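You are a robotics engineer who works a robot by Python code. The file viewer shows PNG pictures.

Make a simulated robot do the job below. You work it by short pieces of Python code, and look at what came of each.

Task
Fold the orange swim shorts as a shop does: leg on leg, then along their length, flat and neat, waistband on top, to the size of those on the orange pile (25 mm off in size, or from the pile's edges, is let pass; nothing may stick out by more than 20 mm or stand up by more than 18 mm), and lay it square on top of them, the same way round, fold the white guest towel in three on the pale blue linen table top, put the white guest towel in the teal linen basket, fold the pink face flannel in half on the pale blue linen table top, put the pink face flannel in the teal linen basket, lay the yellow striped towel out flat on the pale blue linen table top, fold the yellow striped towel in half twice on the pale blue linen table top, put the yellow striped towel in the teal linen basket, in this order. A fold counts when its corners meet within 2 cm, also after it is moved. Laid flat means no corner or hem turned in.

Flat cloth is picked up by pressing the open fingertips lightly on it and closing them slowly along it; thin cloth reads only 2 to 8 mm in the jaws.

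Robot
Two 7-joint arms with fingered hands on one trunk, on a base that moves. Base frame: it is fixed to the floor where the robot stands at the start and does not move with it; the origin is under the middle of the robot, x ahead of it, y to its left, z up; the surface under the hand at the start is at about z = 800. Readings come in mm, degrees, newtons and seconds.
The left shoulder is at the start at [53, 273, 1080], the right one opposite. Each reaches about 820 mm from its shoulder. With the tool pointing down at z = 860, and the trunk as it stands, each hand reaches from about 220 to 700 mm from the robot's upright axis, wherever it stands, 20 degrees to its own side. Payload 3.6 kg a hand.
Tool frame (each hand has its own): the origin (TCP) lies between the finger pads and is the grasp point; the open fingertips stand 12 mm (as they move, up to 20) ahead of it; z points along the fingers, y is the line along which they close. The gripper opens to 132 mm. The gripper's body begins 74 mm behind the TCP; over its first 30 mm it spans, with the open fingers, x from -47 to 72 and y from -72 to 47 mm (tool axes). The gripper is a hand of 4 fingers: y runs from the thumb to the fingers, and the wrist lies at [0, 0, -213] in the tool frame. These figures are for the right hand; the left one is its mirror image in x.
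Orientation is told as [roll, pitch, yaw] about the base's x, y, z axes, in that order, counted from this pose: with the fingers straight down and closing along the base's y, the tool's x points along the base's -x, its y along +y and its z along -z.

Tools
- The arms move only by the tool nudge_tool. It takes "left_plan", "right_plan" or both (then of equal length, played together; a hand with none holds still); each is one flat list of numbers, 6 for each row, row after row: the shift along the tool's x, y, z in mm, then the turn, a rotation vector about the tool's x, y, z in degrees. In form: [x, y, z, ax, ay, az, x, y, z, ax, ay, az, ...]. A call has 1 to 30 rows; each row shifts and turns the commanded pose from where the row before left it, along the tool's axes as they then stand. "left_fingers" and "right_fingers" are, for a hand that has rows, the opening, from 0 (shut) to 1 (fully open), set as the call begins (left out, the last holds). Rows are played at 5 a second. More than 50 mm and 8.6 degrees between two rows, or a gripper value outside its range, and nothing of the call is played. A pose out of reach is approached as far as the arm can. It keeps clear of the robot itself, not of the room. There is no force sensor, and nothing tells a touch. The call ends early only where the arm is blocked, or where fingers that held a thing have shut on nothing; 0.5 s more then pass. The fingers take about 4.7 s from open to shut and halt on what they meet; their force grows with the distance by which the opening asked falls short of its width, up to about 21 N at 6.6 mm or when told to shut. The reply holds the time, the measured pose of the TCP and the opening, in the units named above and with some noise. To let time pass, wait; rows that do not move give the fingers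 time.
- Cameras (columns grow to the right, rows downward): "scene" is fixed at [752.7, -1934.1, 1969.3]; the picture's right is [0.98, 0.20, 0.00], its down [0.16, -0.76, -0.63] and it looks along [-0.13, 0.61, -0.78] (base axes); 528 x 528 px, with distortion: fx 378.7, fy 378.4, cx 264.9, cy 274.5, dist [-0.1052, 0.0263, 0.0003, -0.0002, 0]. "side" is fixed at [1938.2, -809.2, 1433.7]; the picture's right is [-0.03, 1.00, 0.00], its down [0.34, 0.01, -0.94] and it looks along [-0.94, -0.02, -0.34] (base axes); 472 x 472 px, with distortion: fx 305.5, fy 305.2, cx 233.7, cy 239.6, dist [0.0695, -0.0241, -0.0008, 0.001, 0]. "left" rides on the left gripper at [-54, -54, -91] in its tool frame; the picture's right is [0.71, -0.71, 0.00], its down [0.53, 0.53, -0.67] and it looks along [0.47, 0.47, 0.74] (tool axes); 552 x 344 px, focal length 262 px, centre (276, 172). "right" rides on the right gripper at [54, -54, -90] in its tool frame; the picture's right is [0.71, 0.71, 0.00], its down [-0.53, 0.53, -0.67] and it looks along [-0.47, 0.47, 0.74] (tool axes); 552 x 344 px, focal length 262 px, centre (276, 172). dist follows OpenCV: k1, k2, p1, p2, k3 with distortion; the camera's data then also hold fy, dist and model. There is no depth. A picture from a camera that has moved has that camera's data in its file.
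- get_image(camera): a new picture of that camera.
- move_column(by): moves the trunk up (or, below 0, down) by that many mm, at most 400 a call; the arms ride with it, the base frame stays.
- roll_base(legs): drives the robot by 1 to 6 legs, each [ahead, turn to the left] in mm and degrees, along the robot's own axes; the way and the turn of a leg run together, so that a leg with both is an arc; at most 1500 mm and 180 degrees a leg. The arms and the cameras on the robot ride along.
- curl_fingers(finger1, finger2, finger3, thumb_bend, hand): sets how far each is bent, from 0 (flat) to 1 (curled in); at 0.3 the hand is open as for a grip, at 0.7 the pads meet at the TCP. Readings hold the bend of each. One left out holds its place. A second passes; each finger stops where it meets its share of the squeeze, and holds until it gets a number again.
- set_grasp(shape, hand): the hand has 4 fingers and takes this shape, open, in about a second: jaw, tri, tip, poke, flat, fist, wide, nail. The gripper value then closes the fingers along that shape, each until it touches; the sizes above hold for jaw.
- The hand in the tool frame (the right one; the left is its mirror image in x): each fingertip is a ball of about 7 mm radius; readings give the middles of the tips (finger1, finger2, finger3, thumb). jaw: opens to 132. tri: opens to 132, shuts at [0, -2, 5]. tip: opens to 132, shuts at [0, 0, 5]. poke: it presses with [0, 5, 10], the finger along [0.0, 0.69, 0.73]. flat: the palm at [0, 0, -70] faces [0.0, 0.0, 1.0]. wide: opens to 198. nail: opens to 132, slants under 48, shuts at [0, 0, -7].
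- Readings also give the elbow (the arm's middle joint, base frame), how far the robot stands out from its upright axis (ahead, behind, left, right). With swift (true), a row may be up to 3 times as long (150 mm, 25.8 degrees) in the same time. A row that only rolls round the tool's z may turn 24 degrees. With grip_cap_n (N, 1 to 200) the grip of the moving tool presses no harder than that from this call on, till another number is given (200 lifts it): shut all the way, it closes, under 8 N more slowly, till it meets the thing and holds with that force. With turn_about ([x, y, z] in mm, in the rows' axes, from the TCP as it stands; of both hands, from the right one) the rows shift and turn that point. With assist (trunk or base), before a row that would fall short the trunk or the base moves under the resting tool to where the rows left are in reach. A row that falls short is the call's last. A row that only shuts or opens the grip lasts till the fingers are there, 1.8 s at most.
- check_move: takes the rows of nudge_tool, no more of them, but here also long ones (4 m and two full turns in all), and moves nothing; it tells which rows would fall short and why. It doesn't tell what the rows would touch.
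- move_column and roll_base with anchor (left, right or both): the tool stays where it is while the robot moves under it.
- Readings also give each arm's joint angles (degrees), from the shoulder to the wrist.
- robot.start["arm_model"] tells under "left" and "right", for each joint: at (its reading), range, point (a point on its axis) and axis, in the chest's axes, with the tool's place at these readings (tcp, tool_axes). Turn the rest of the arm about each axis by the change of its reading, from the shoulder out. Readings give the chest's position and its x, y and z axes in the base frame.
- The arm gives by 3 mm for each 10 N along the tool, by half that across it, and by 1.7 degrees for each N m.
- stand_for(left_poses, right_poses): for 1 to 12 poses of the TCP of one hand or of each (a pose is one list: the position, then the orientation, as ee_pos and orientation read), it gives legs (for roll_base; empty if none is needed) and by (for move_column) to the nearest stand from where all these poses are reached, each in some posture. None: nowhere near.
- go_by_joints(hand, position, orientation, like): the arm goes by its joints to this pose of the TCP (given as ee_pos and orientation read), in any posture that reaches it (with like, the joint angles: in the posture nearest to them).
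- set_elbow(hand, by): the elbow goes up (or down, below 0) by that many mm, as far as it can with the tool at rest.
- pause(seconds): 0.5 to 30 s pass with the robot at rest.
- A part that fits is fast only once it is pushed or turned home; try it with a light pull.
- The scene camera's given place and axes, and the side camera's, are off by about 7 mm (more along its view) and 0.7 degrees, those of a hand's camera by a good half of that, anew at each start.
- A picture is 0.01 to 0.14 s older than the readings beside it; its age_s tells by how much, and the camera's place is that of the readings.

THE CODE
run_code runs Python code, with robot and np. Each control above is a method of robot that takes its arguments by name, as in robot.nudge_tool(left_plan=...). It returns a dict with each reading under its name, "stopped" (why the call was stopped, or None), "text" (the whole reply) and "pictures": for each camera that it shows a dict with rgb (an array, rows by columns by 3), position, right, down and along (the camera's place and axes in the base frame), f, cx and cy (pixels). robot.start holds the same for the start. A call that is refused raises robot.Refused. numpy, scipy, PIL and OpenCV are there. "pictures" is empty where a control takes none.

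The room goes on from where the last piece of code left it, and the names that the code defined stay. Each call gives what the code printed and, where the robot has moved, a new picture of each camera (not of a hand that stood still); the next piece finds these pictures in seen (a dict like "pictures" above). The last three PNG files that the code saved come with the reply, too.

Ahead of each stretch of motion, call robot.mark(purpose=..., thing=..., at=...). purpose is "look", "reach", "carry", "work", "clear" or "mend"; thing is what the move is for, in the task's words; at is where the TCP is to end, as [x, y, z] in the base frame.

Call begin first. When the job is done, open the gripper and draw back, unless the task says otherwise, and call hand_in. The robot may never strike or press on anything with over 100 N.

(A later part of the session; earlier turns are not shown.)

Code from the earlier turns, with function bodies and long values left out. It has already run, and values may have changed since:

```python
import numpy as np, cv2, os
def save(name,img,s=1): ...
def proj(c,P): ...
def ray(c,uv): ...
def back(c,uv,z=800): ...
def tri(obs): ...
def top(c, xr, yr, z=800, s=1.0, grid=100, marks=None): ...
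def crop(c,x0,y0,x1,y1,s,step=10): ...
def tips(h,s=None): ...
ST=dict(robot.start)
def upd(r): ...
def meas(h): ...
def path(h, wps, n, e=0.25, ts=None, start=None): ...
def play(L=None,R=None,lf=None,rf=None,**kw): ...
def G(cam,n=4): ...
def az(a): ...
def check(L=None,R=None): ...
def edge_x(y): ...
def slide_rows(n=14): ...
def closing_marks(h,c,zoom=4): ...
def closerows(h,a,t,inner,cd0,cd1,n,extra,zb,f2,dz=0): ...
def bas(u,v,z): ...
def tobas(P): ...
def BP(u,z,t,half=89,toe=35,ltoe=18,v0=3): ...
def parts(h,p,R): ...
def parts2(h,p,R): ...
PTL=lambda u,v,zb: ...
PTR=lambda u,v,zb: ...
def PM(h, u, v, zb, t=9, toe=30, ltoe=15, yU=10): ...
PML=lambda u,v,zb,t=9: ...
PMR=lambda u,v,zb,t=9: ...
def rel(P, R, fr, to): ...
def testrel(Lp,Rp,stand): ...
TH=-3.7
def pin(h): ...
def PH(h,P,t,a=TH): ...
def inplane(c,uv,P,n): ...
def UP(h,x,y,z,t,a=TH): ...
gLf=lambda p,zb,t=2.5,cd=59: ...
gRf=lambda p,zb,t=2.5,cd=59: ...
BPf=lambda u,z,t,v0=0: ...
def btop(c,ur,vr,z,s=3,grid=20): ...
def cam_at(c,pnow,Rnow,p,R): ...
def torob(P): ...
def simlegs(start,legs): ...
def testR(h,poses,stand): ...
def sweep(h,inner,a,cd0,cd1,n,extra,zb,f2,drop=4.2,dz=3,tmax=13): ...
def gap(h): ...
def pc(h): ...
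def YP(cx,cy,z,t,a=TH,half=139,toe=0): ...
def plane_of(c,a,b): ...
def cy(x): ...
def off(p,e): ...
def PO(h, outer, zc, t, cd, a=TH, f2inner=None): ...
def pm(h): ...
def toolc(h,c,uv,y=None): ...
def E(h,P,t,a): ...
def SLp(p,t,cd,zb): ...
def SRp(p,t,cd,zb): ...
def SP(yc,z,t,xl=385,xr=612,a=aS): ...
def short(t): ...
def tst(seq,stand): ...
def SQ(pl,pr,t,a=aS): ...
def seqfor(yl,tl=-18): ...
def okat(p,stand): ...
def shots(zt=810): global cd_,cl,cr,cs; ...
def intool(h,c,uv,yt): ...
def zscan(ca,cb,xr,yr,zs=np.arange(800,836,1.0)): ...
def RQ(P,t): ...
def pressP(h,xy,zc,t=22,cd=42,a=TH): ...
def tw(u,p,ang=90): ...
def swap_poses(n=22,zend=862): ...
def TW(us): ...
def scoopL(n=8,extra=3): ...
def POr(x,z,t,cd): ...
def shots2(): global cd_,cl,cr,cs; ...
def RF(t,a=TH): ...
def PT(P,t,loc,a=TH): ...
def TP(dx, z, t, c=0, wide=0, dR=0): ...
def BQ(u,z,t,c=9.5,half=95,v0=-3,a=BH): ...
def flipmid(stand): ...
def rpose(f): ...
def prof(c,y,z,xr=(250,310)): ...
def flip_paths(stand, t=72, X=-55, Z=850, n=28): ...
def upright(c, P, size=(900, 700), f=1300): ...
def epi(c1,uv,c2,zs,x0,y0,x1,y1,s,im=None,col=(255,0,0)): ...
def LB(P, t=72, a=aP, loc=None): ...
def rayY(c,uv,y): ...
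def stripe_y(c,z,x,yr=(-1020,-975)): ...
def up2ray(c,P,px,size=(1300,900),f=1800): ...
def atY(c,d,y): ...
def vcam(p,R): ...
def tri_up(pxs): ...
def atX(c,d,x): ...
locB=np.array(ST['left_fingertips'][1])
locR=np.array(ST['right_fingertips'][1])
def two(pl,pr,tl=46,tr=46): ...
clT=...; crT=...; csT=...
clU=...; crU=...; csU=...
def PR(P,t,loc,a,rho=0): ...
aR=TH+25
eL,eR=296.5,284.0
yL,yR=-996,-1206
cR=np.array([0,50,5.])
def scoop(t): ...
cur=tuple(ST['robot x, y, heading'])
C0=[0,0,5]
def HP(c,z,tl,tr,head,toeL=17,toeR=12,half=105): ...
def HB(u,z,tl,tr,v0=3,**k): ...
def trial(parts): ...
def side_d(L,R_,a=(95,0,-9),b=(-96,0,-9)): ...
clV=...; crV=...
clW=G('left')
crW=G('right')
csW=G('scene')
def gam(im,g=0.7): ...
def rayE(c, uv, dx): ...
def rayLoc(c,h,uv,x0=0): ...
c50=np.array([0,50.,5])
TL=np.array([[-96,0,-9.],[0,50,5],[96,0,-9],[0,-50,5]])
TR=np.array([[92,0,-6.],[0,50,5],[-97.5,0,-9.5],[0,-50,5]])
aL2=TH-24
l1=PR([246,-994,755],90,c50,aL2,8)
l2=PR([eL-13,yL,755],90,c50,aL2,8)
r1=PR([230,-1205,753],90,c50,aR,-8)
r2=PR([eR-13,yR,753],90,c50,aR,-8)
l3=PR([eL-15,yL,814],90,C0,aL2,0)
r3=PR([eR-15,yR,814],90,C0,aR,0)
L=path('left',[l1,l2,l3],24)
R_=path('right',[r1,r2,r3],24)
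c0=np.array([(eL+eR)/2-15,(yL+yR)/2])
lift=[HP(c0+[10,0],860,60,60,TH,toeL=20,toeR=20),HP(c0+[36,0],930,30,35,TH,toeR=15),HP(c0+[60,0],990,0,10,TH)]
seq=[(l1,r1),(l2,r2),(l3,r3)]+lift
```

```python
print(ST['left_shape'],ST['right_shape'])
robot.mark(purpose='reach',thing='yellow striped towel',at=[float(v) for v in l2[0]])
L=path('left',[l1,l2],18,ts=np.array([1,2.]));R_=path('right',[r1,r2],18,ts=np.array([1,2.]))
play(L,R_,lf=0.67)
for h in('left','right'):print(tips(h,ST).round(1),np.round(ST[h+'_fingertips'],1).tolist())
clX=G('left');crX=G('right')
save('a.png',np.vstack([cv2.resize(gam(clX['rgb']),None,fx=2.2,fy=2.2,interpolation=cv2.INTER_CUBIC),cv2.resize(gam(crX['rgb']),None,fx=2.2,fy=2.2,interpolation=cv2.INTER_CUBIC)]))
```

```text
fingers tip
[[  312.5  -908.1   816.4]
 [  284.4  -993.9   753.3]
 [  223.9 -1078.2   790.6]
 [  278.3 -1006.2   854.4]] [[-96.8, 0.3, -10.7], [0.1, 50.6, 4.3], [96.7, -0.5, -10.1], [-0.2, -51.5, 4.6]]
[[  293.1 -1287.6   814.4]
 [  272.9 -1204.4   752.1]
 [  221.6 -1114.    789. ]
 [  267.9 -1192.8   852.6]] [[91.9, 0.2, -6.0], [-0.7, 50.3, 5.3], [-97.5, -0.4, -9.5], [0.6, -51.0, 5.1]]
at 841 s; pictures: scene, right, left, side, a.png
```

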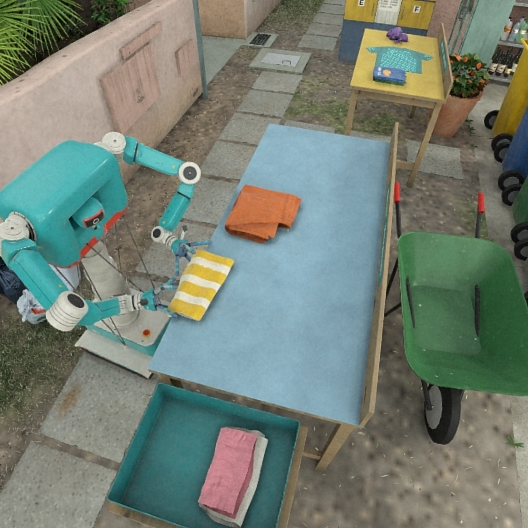

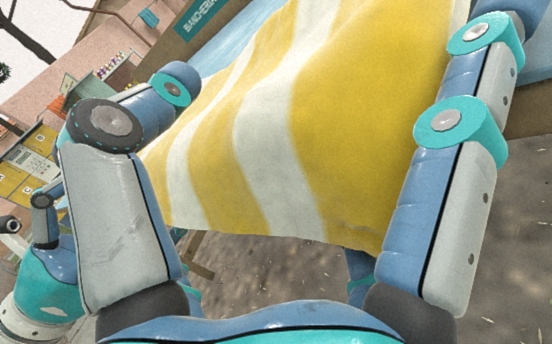

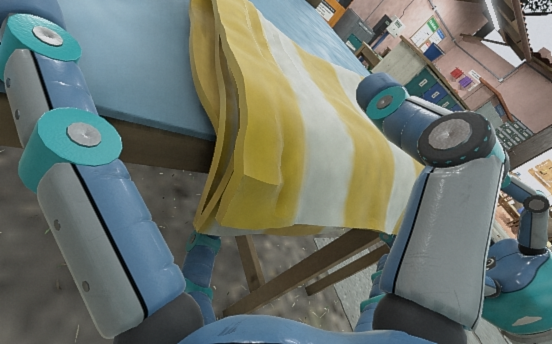

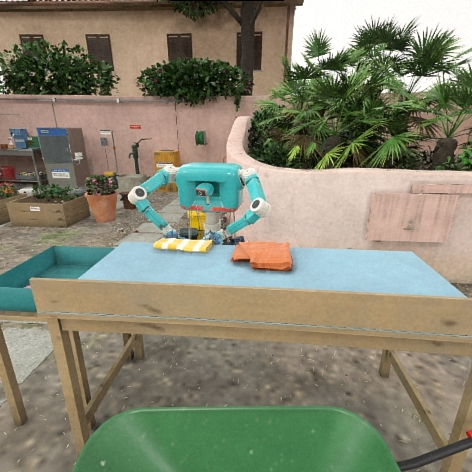

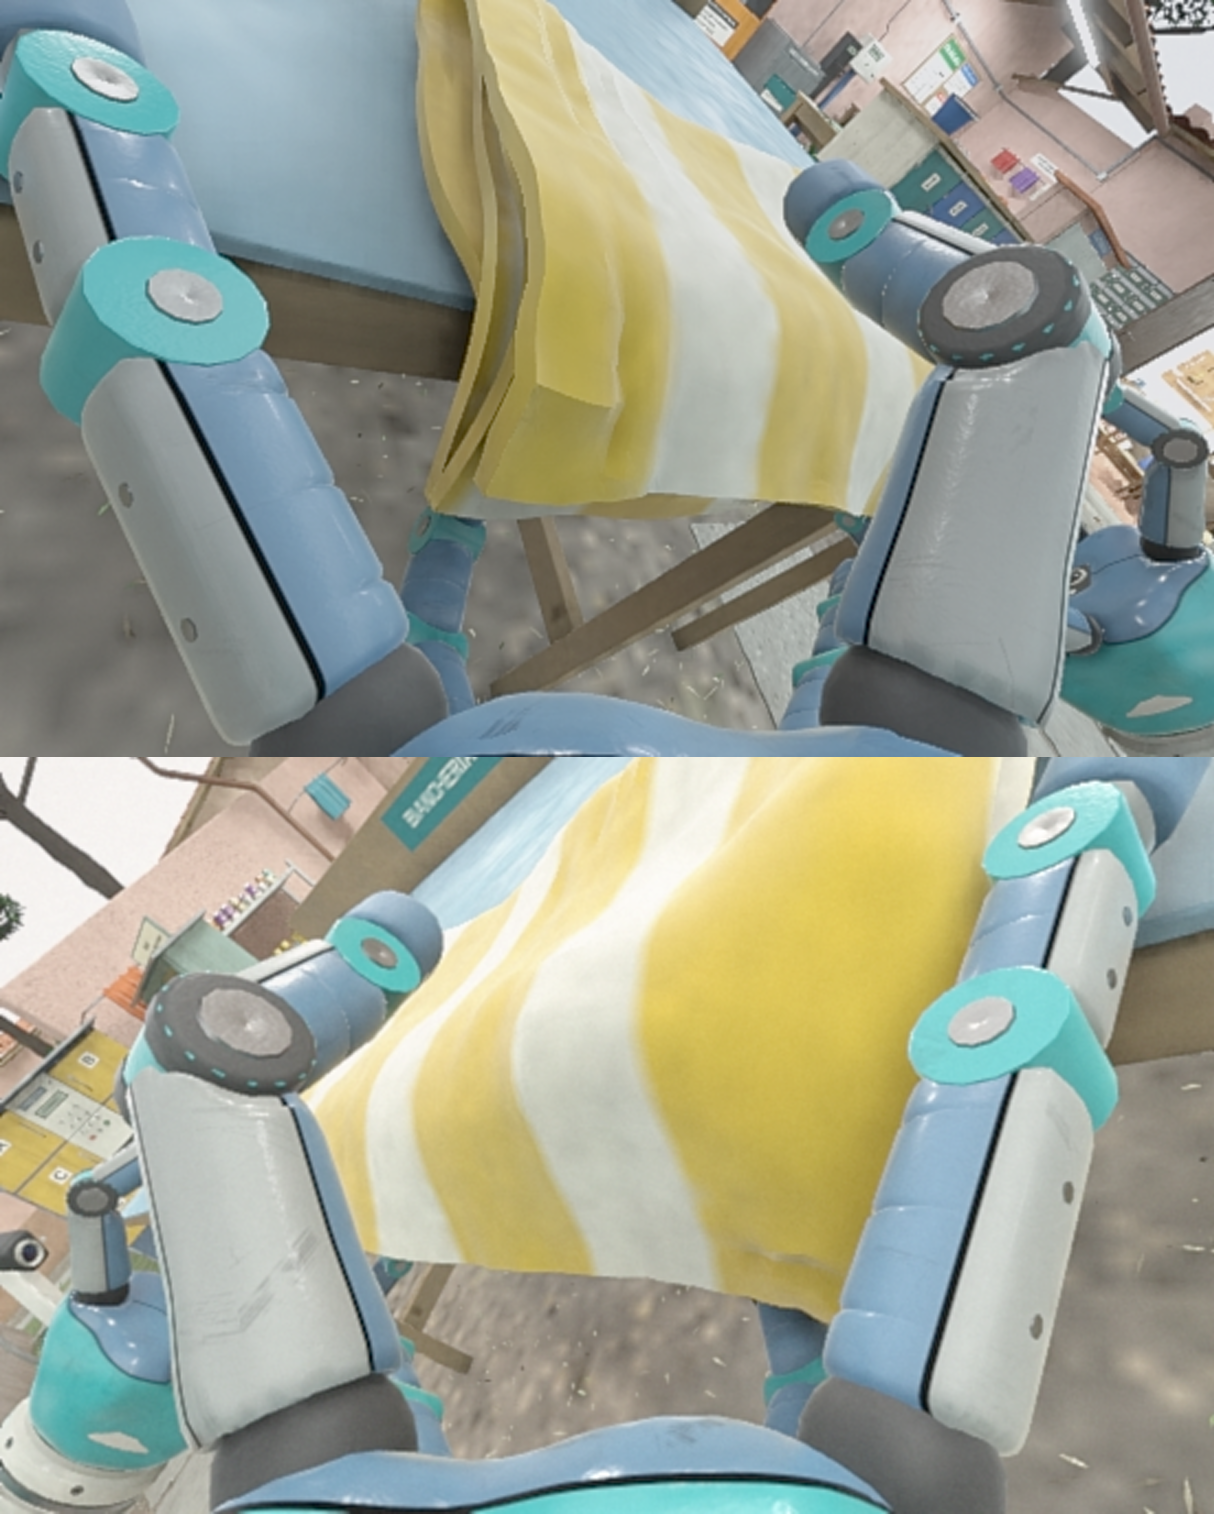

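```python
clX=G('left',10)
im=crop(clX,170,90,300,260,7)
save('a.png',gam(im,0.6))
for n_,a_,b_ in [('L3c',(193,133),(199,232)),('c4',(199,107),(222,227)),('kink',(209,52),(245,176)),('t2',(262,152),(264,234))]:
    print(n_,tri([(clW,a_),(clX,b_)]))
print(clX['position'])
print([rayE(clX,uv,0) for uv in[(150,125),(212,139)]],[rayE(clX,uv,0) for uv in[(150,165),(205,172)]])
```

```text
L3c (array([ 264.71, -967.43,  774.83]), [0.7, 0.7])
c4 (array([ 256.37, -964.08,  795.06]), [0.6, 0.6])
kink (array([ 263.99, -964.02,  814.56]), [0.4, 0.4])
t2 (array([  263.09, -1006.87,   769.26]), [0.8, 0.8])
[ 222.3  -912.59  865.7 ]
[array([ 299.4, -946.7,  796.2]), array([ 297.9, -972.1,  796.7])] [array([ 299. , -954.1,  773.7]), array([ 297.4, -980.1,  774.3])]
at 841 s; pictures: a.png
```

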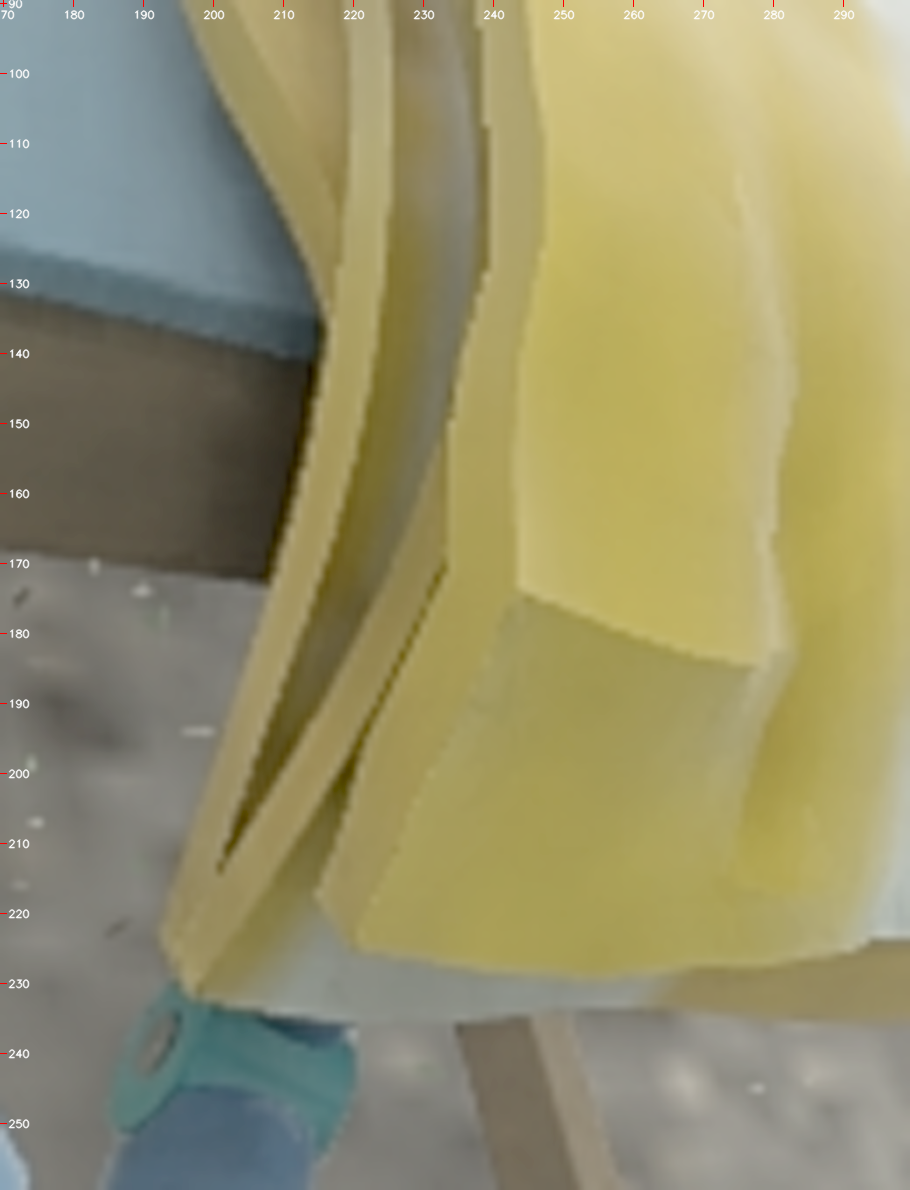

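```python
upd(robot.curl_fingers(finger2=0.55,hand='left'))
upd(robot.curl_fingers(finger2=0.55,hand='right'))
for h in('left','right'):print(tips(h,ST).round(1),np.round(ST[h+'_fingertips'],1).tolist(),ST[h+'_bend'])
clY=G('left',8);crY=G('right',8)
save('a.png',gam(crop(clY,170,90,300,260,6),0.6))
save('b.png',cv2.resize(gam(crY['rgb']),None,fx=2.2,fy=2.2,interpolation=cv2.INTER_CUBIC))
```

```text
[[  312.3  -908.    816.6]
 [  283.3  -995.8   771.1]
 [  223.7 -1078.1   790.4]
 [  278.  -1006.2   854.4]] [[-96.8, 0.3, -10.7], [-0.2, 32.6, 4.4], [96.7, -0.5, -10.1], [-0.2, -51.5, 4.6]] [0.05, 0.55, 0.05, 0.44]
[[  291.8 -1288.9   813.9]
 [  270.6 -1203.4   766.9]
 [  221.  -1114.2   788.1]
 [  267.6 -1192.9   851.5]] [[92.8, -0.4, -7.3], [-0.1, 34.3, 4.2], [-97.5, -0.4, -9.5], [0.6, -51.0, 5.1]] [0.08, 0.53, 0.04, 0.44]
at 843 s; pictures: scene, left, side, a.png, b.png
```

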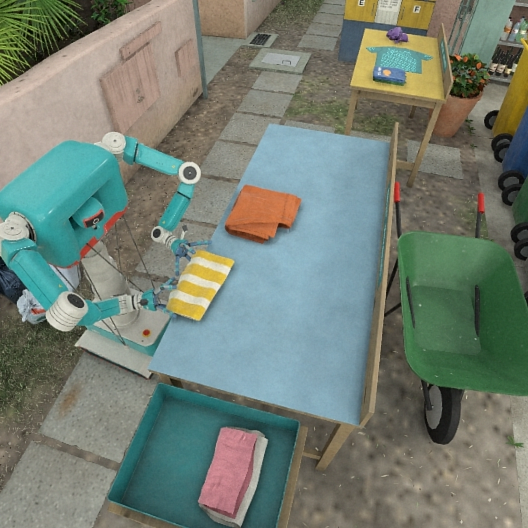

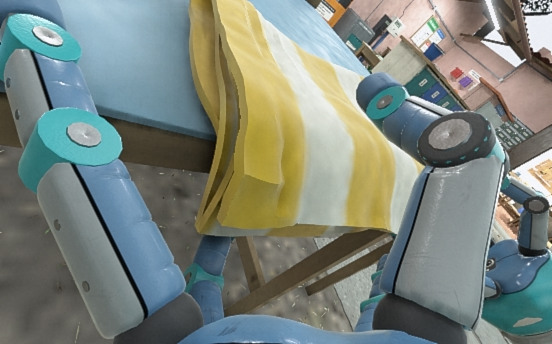

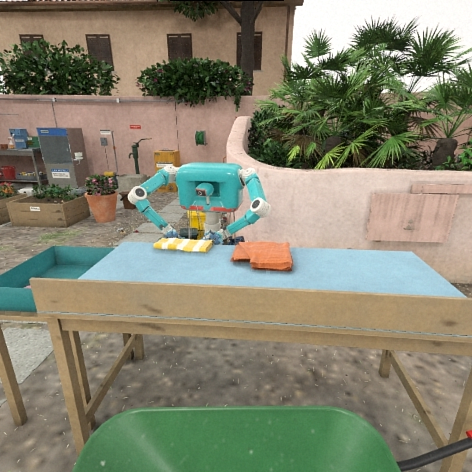

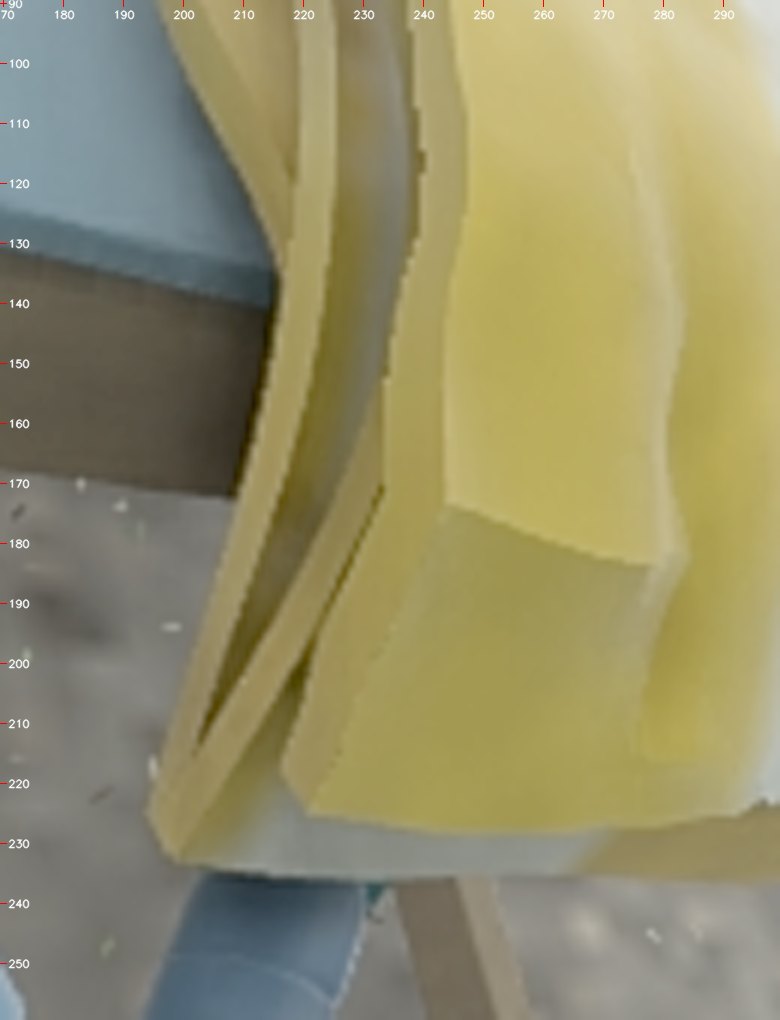

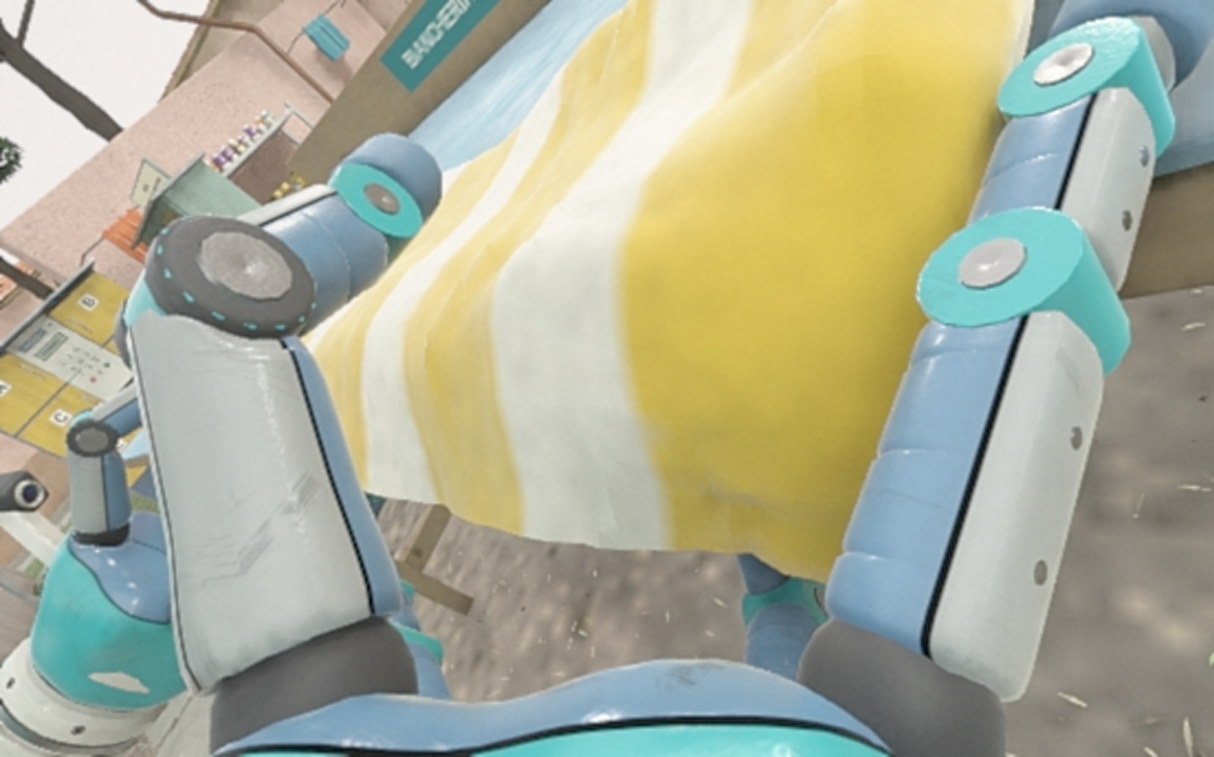

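```python
print(tri([(crW,(302,185)),(crX,(267,234))]),tri([(crW,(349,180)),(crX,(326,242))]))
for uv in[(237,242),(305,249)]:print([rayY(crY,uv,y_).tolist() for y_ in((-1172,-1180) if uv[0]<250 else(-1210,-1218))])
print([rayE(crX,uv,0) for uv in[(520,84),(550,77),(510,138),(550,133)]])
print([rayE(crY,uv,0) for uv in[(526,81),(550,75),(512,135),(550,130)]])
save('a.png',np.vstack([gam(crop(crX,140,150,420,300,4)),gam(crop(crY,140,150,420,300,4))]))
save('b.png',gam(crop(crY,470,30,552,160,7)))
```

```text
(array([  247.65, -1177.23,   769.14]), [0.0, 0.0]) (array([  245.06, -1211.71,   764.89]), [0.4, 0.4])
[[235.6, -1172.0, 781.4], [232.7, -1180.0, 787.4]]
[[235.4, -1210.0, 775.1], [231.0, -1218.0, 785.1]]
[array([  279.2, -1285.9,   794.2]), array([  278.9, -1291.8,   793.9]), array([  279.5, -1281.5,   772.3]), array([  278.9, -1291. ,   771.7])]
[array([  279.2, -1287.1,   793. ]), array([  278.9, -1291.8,   792.9]), array([  279.5, -1282. ,   771.7]), array([  278.9, -1291.1,   771. ])]
at 843 s; pictures: a.png, b.png
```

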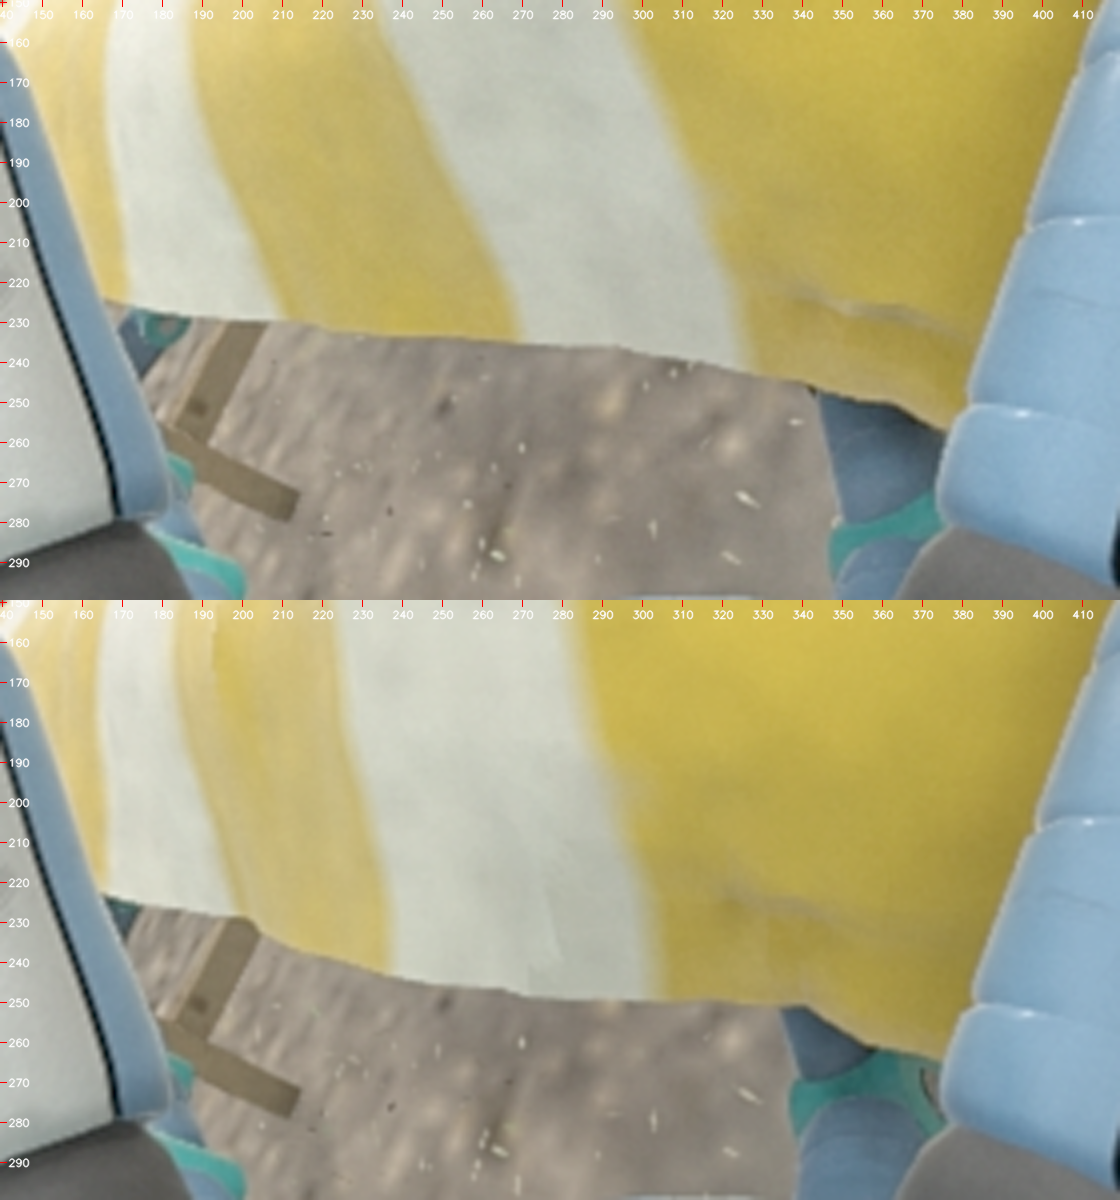

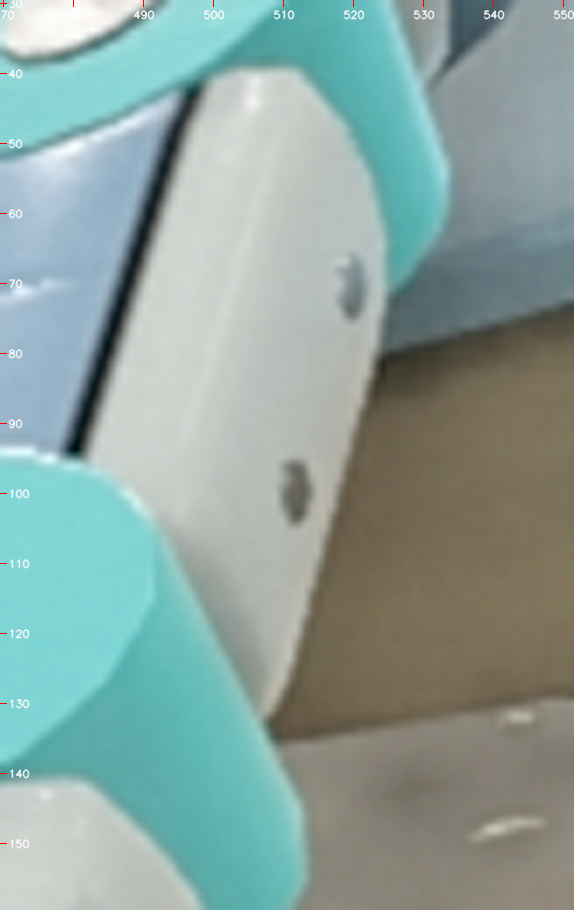

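```python
csY=G('scene',10)
save('a.png',top(csY,(200,520),(-1330,-880),z=815,s=2.5,grid=50))
save('b.png',top(clY,(240,520),(-1100,-900),z=802,s=4,grid=20))
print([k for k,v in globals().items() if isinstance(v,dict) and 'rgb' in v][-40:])
```

```text
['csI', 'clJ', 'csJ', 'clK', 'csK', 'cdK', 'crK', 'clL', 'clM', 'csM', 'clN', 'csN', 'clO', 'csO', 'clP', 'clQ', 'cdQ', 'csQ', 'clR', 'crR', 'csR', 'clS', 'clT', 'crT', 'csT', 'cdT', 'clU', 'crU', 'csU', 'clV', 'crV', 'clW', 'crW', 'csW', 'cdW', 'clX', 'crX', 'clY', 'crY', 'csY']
at 843 s; pictures: a.png, b.png
```

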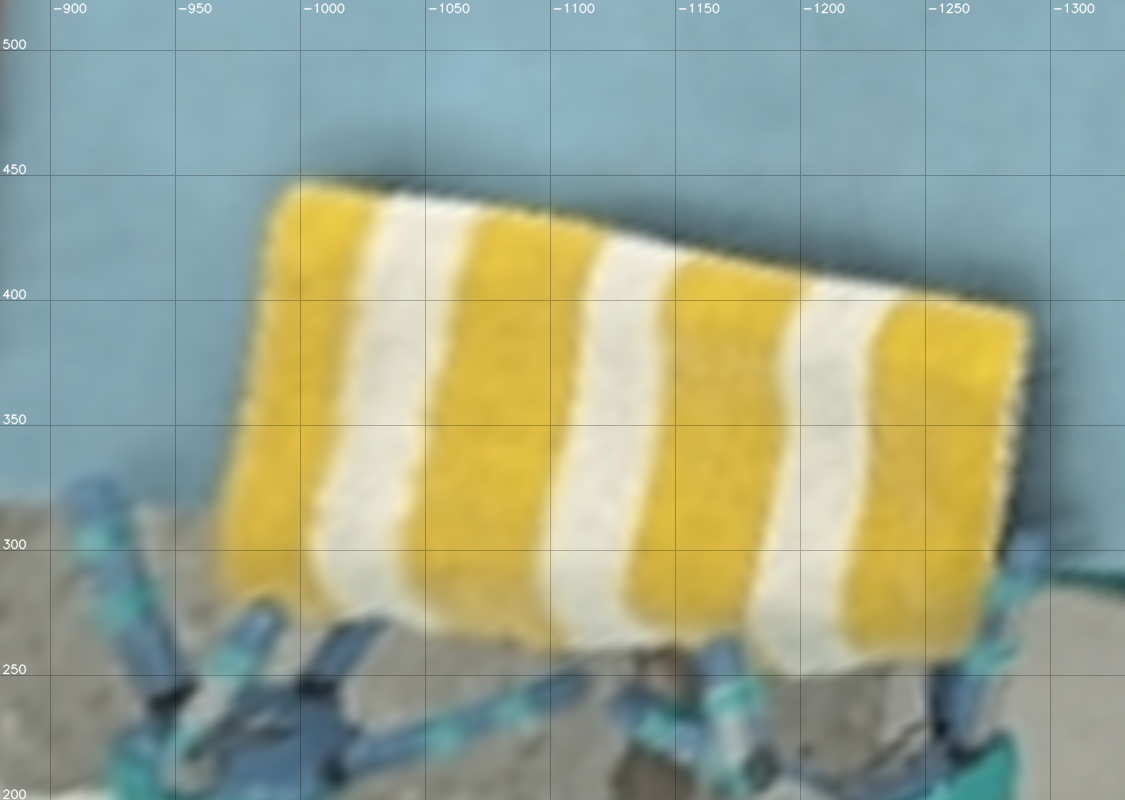

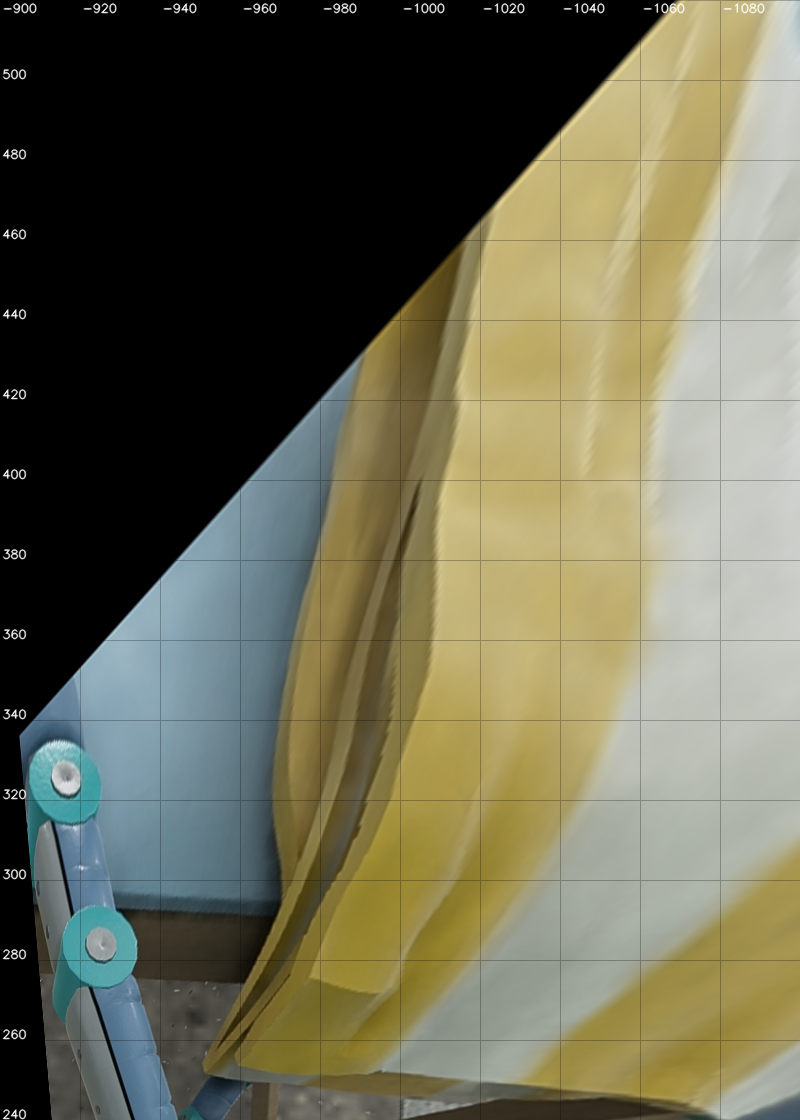

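```python
ims=[top(c,(200,540),(-1330,-900),z=815,s=1.7,grid=50) for c in(csT,csU,csW,csY)]
save('a.png',np.vstack([np.hstack(ims[:2]),np.hstack(ims[2:])]))
save('b.png',np.vstack([np.hstack([cv2.resize(c['rgb'],None,fx=1.4,fy=1.4,interpolation=cv2.INTER_CUBIC) for c in p_]) for p_ in((clT,crT),(clU,crU),(clV,crV))]))
```

```text
at 843 s; pictures: a.png, b.png
```

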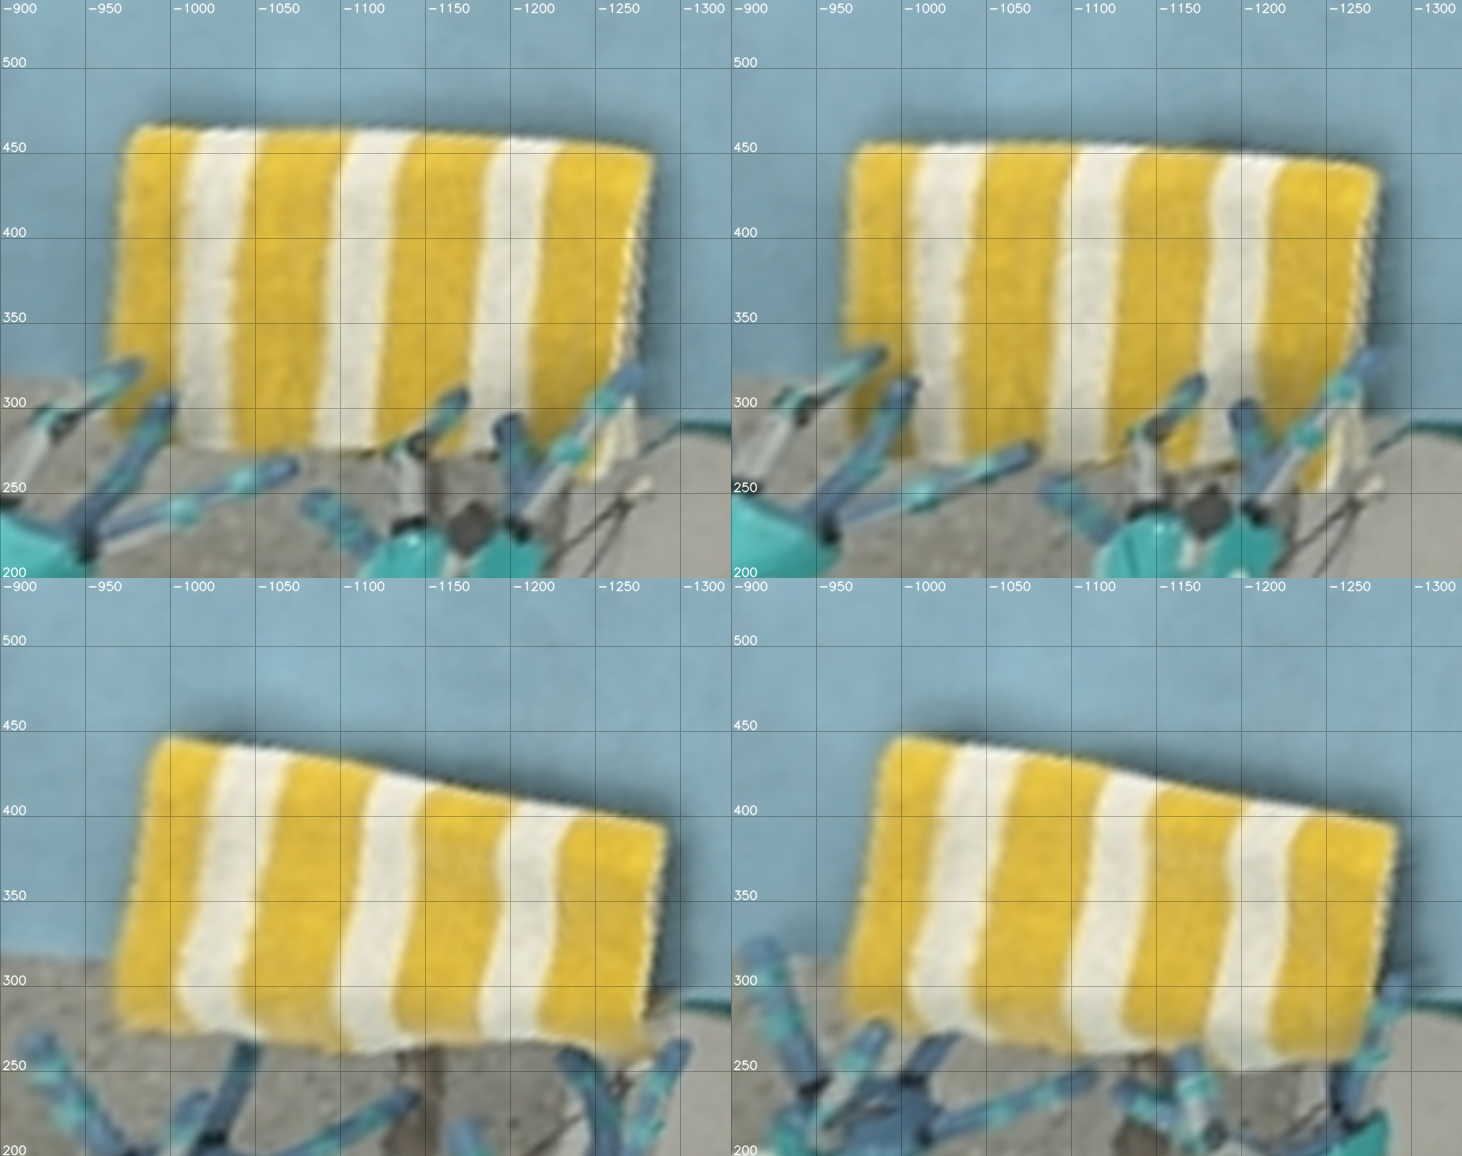

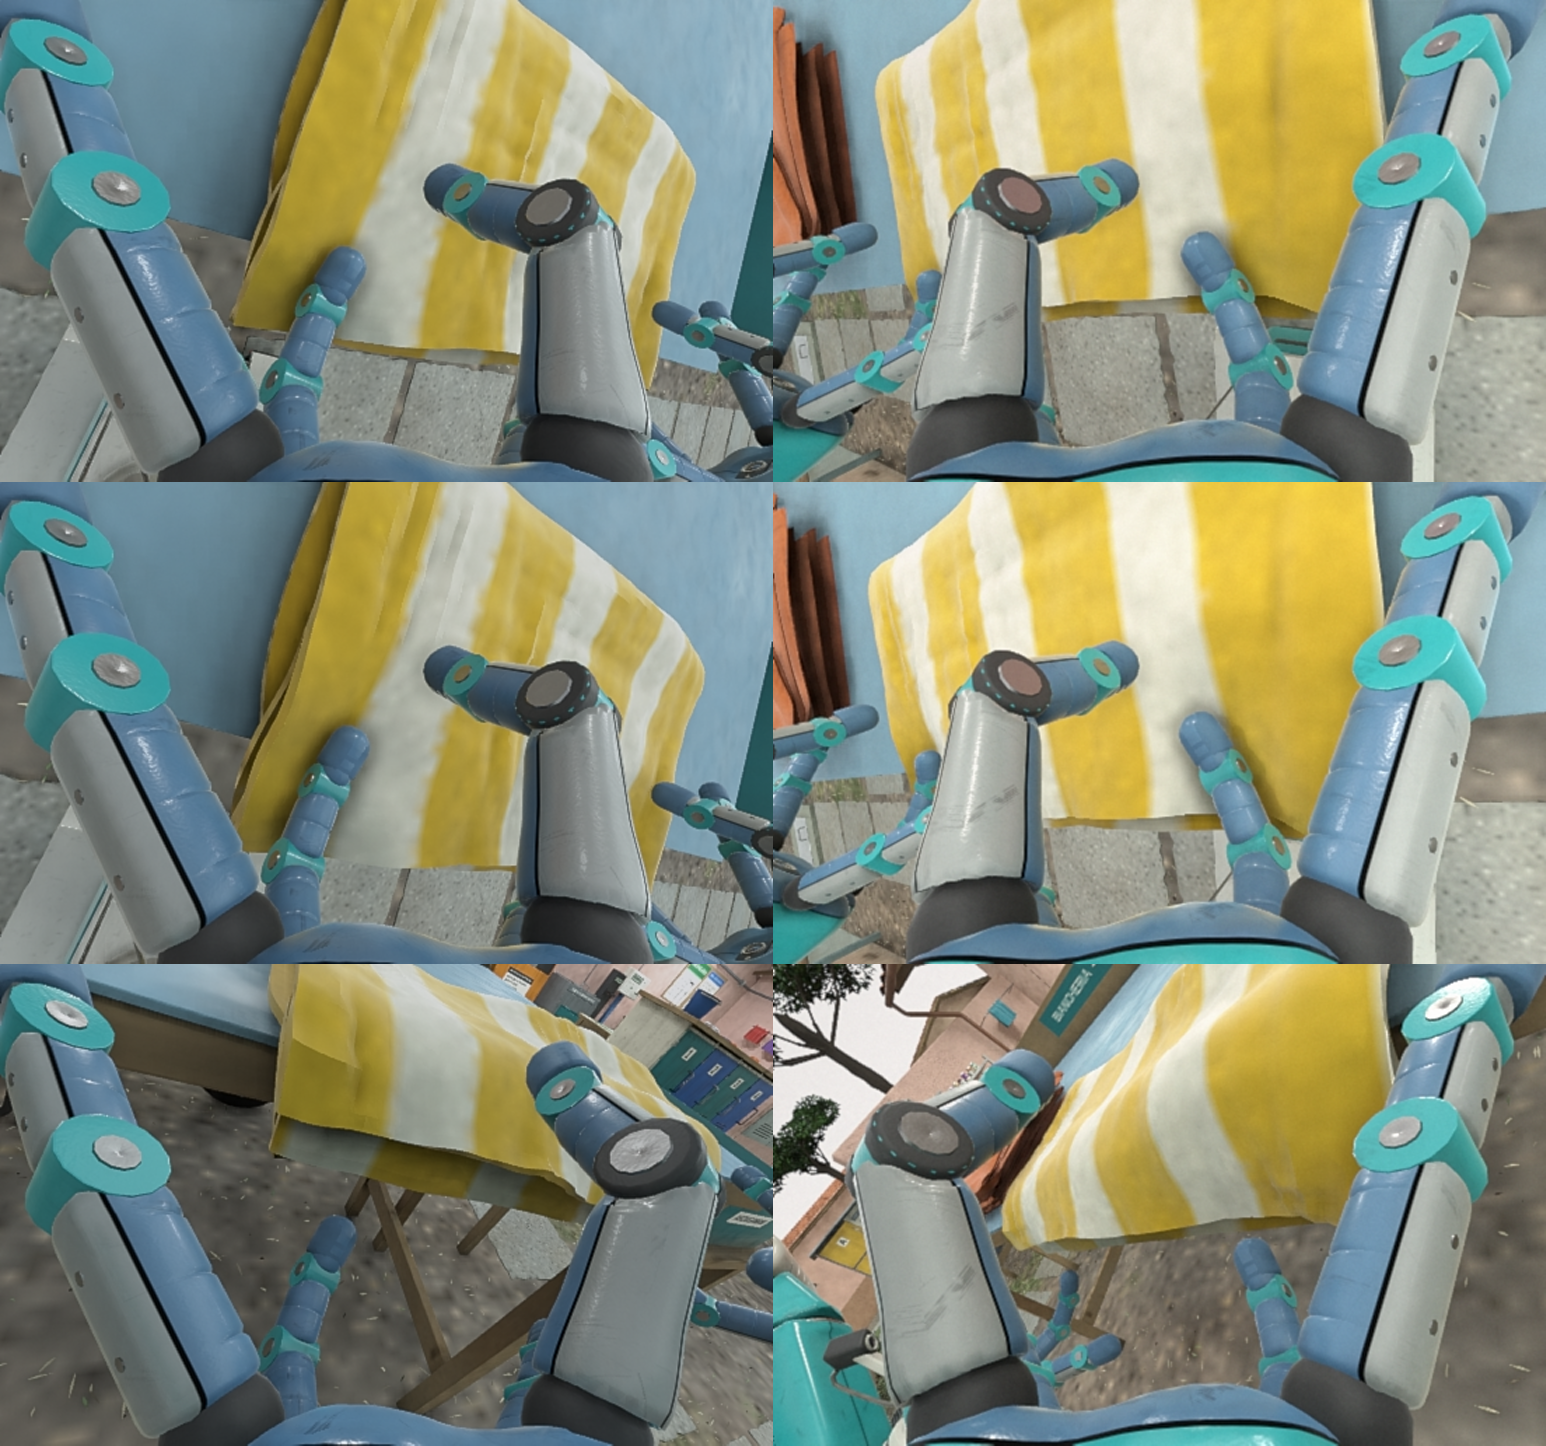

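```python
csY=G('scene',24)
save('a.png',np.hstack([gam(crop(c,140,275,200,335,13)) for c in(csW,csY)]))
clY=G('left',12)
save('b.png',np.vstack([gam(crop(c,250,150,470,290,5),0.6) for c in(clX,clY)]))
save('c.png',gam(crop(crW,300,120,440,230,8),0.6))
```

```text
at 843 s; pictures: a.png, b.png, c.png
```

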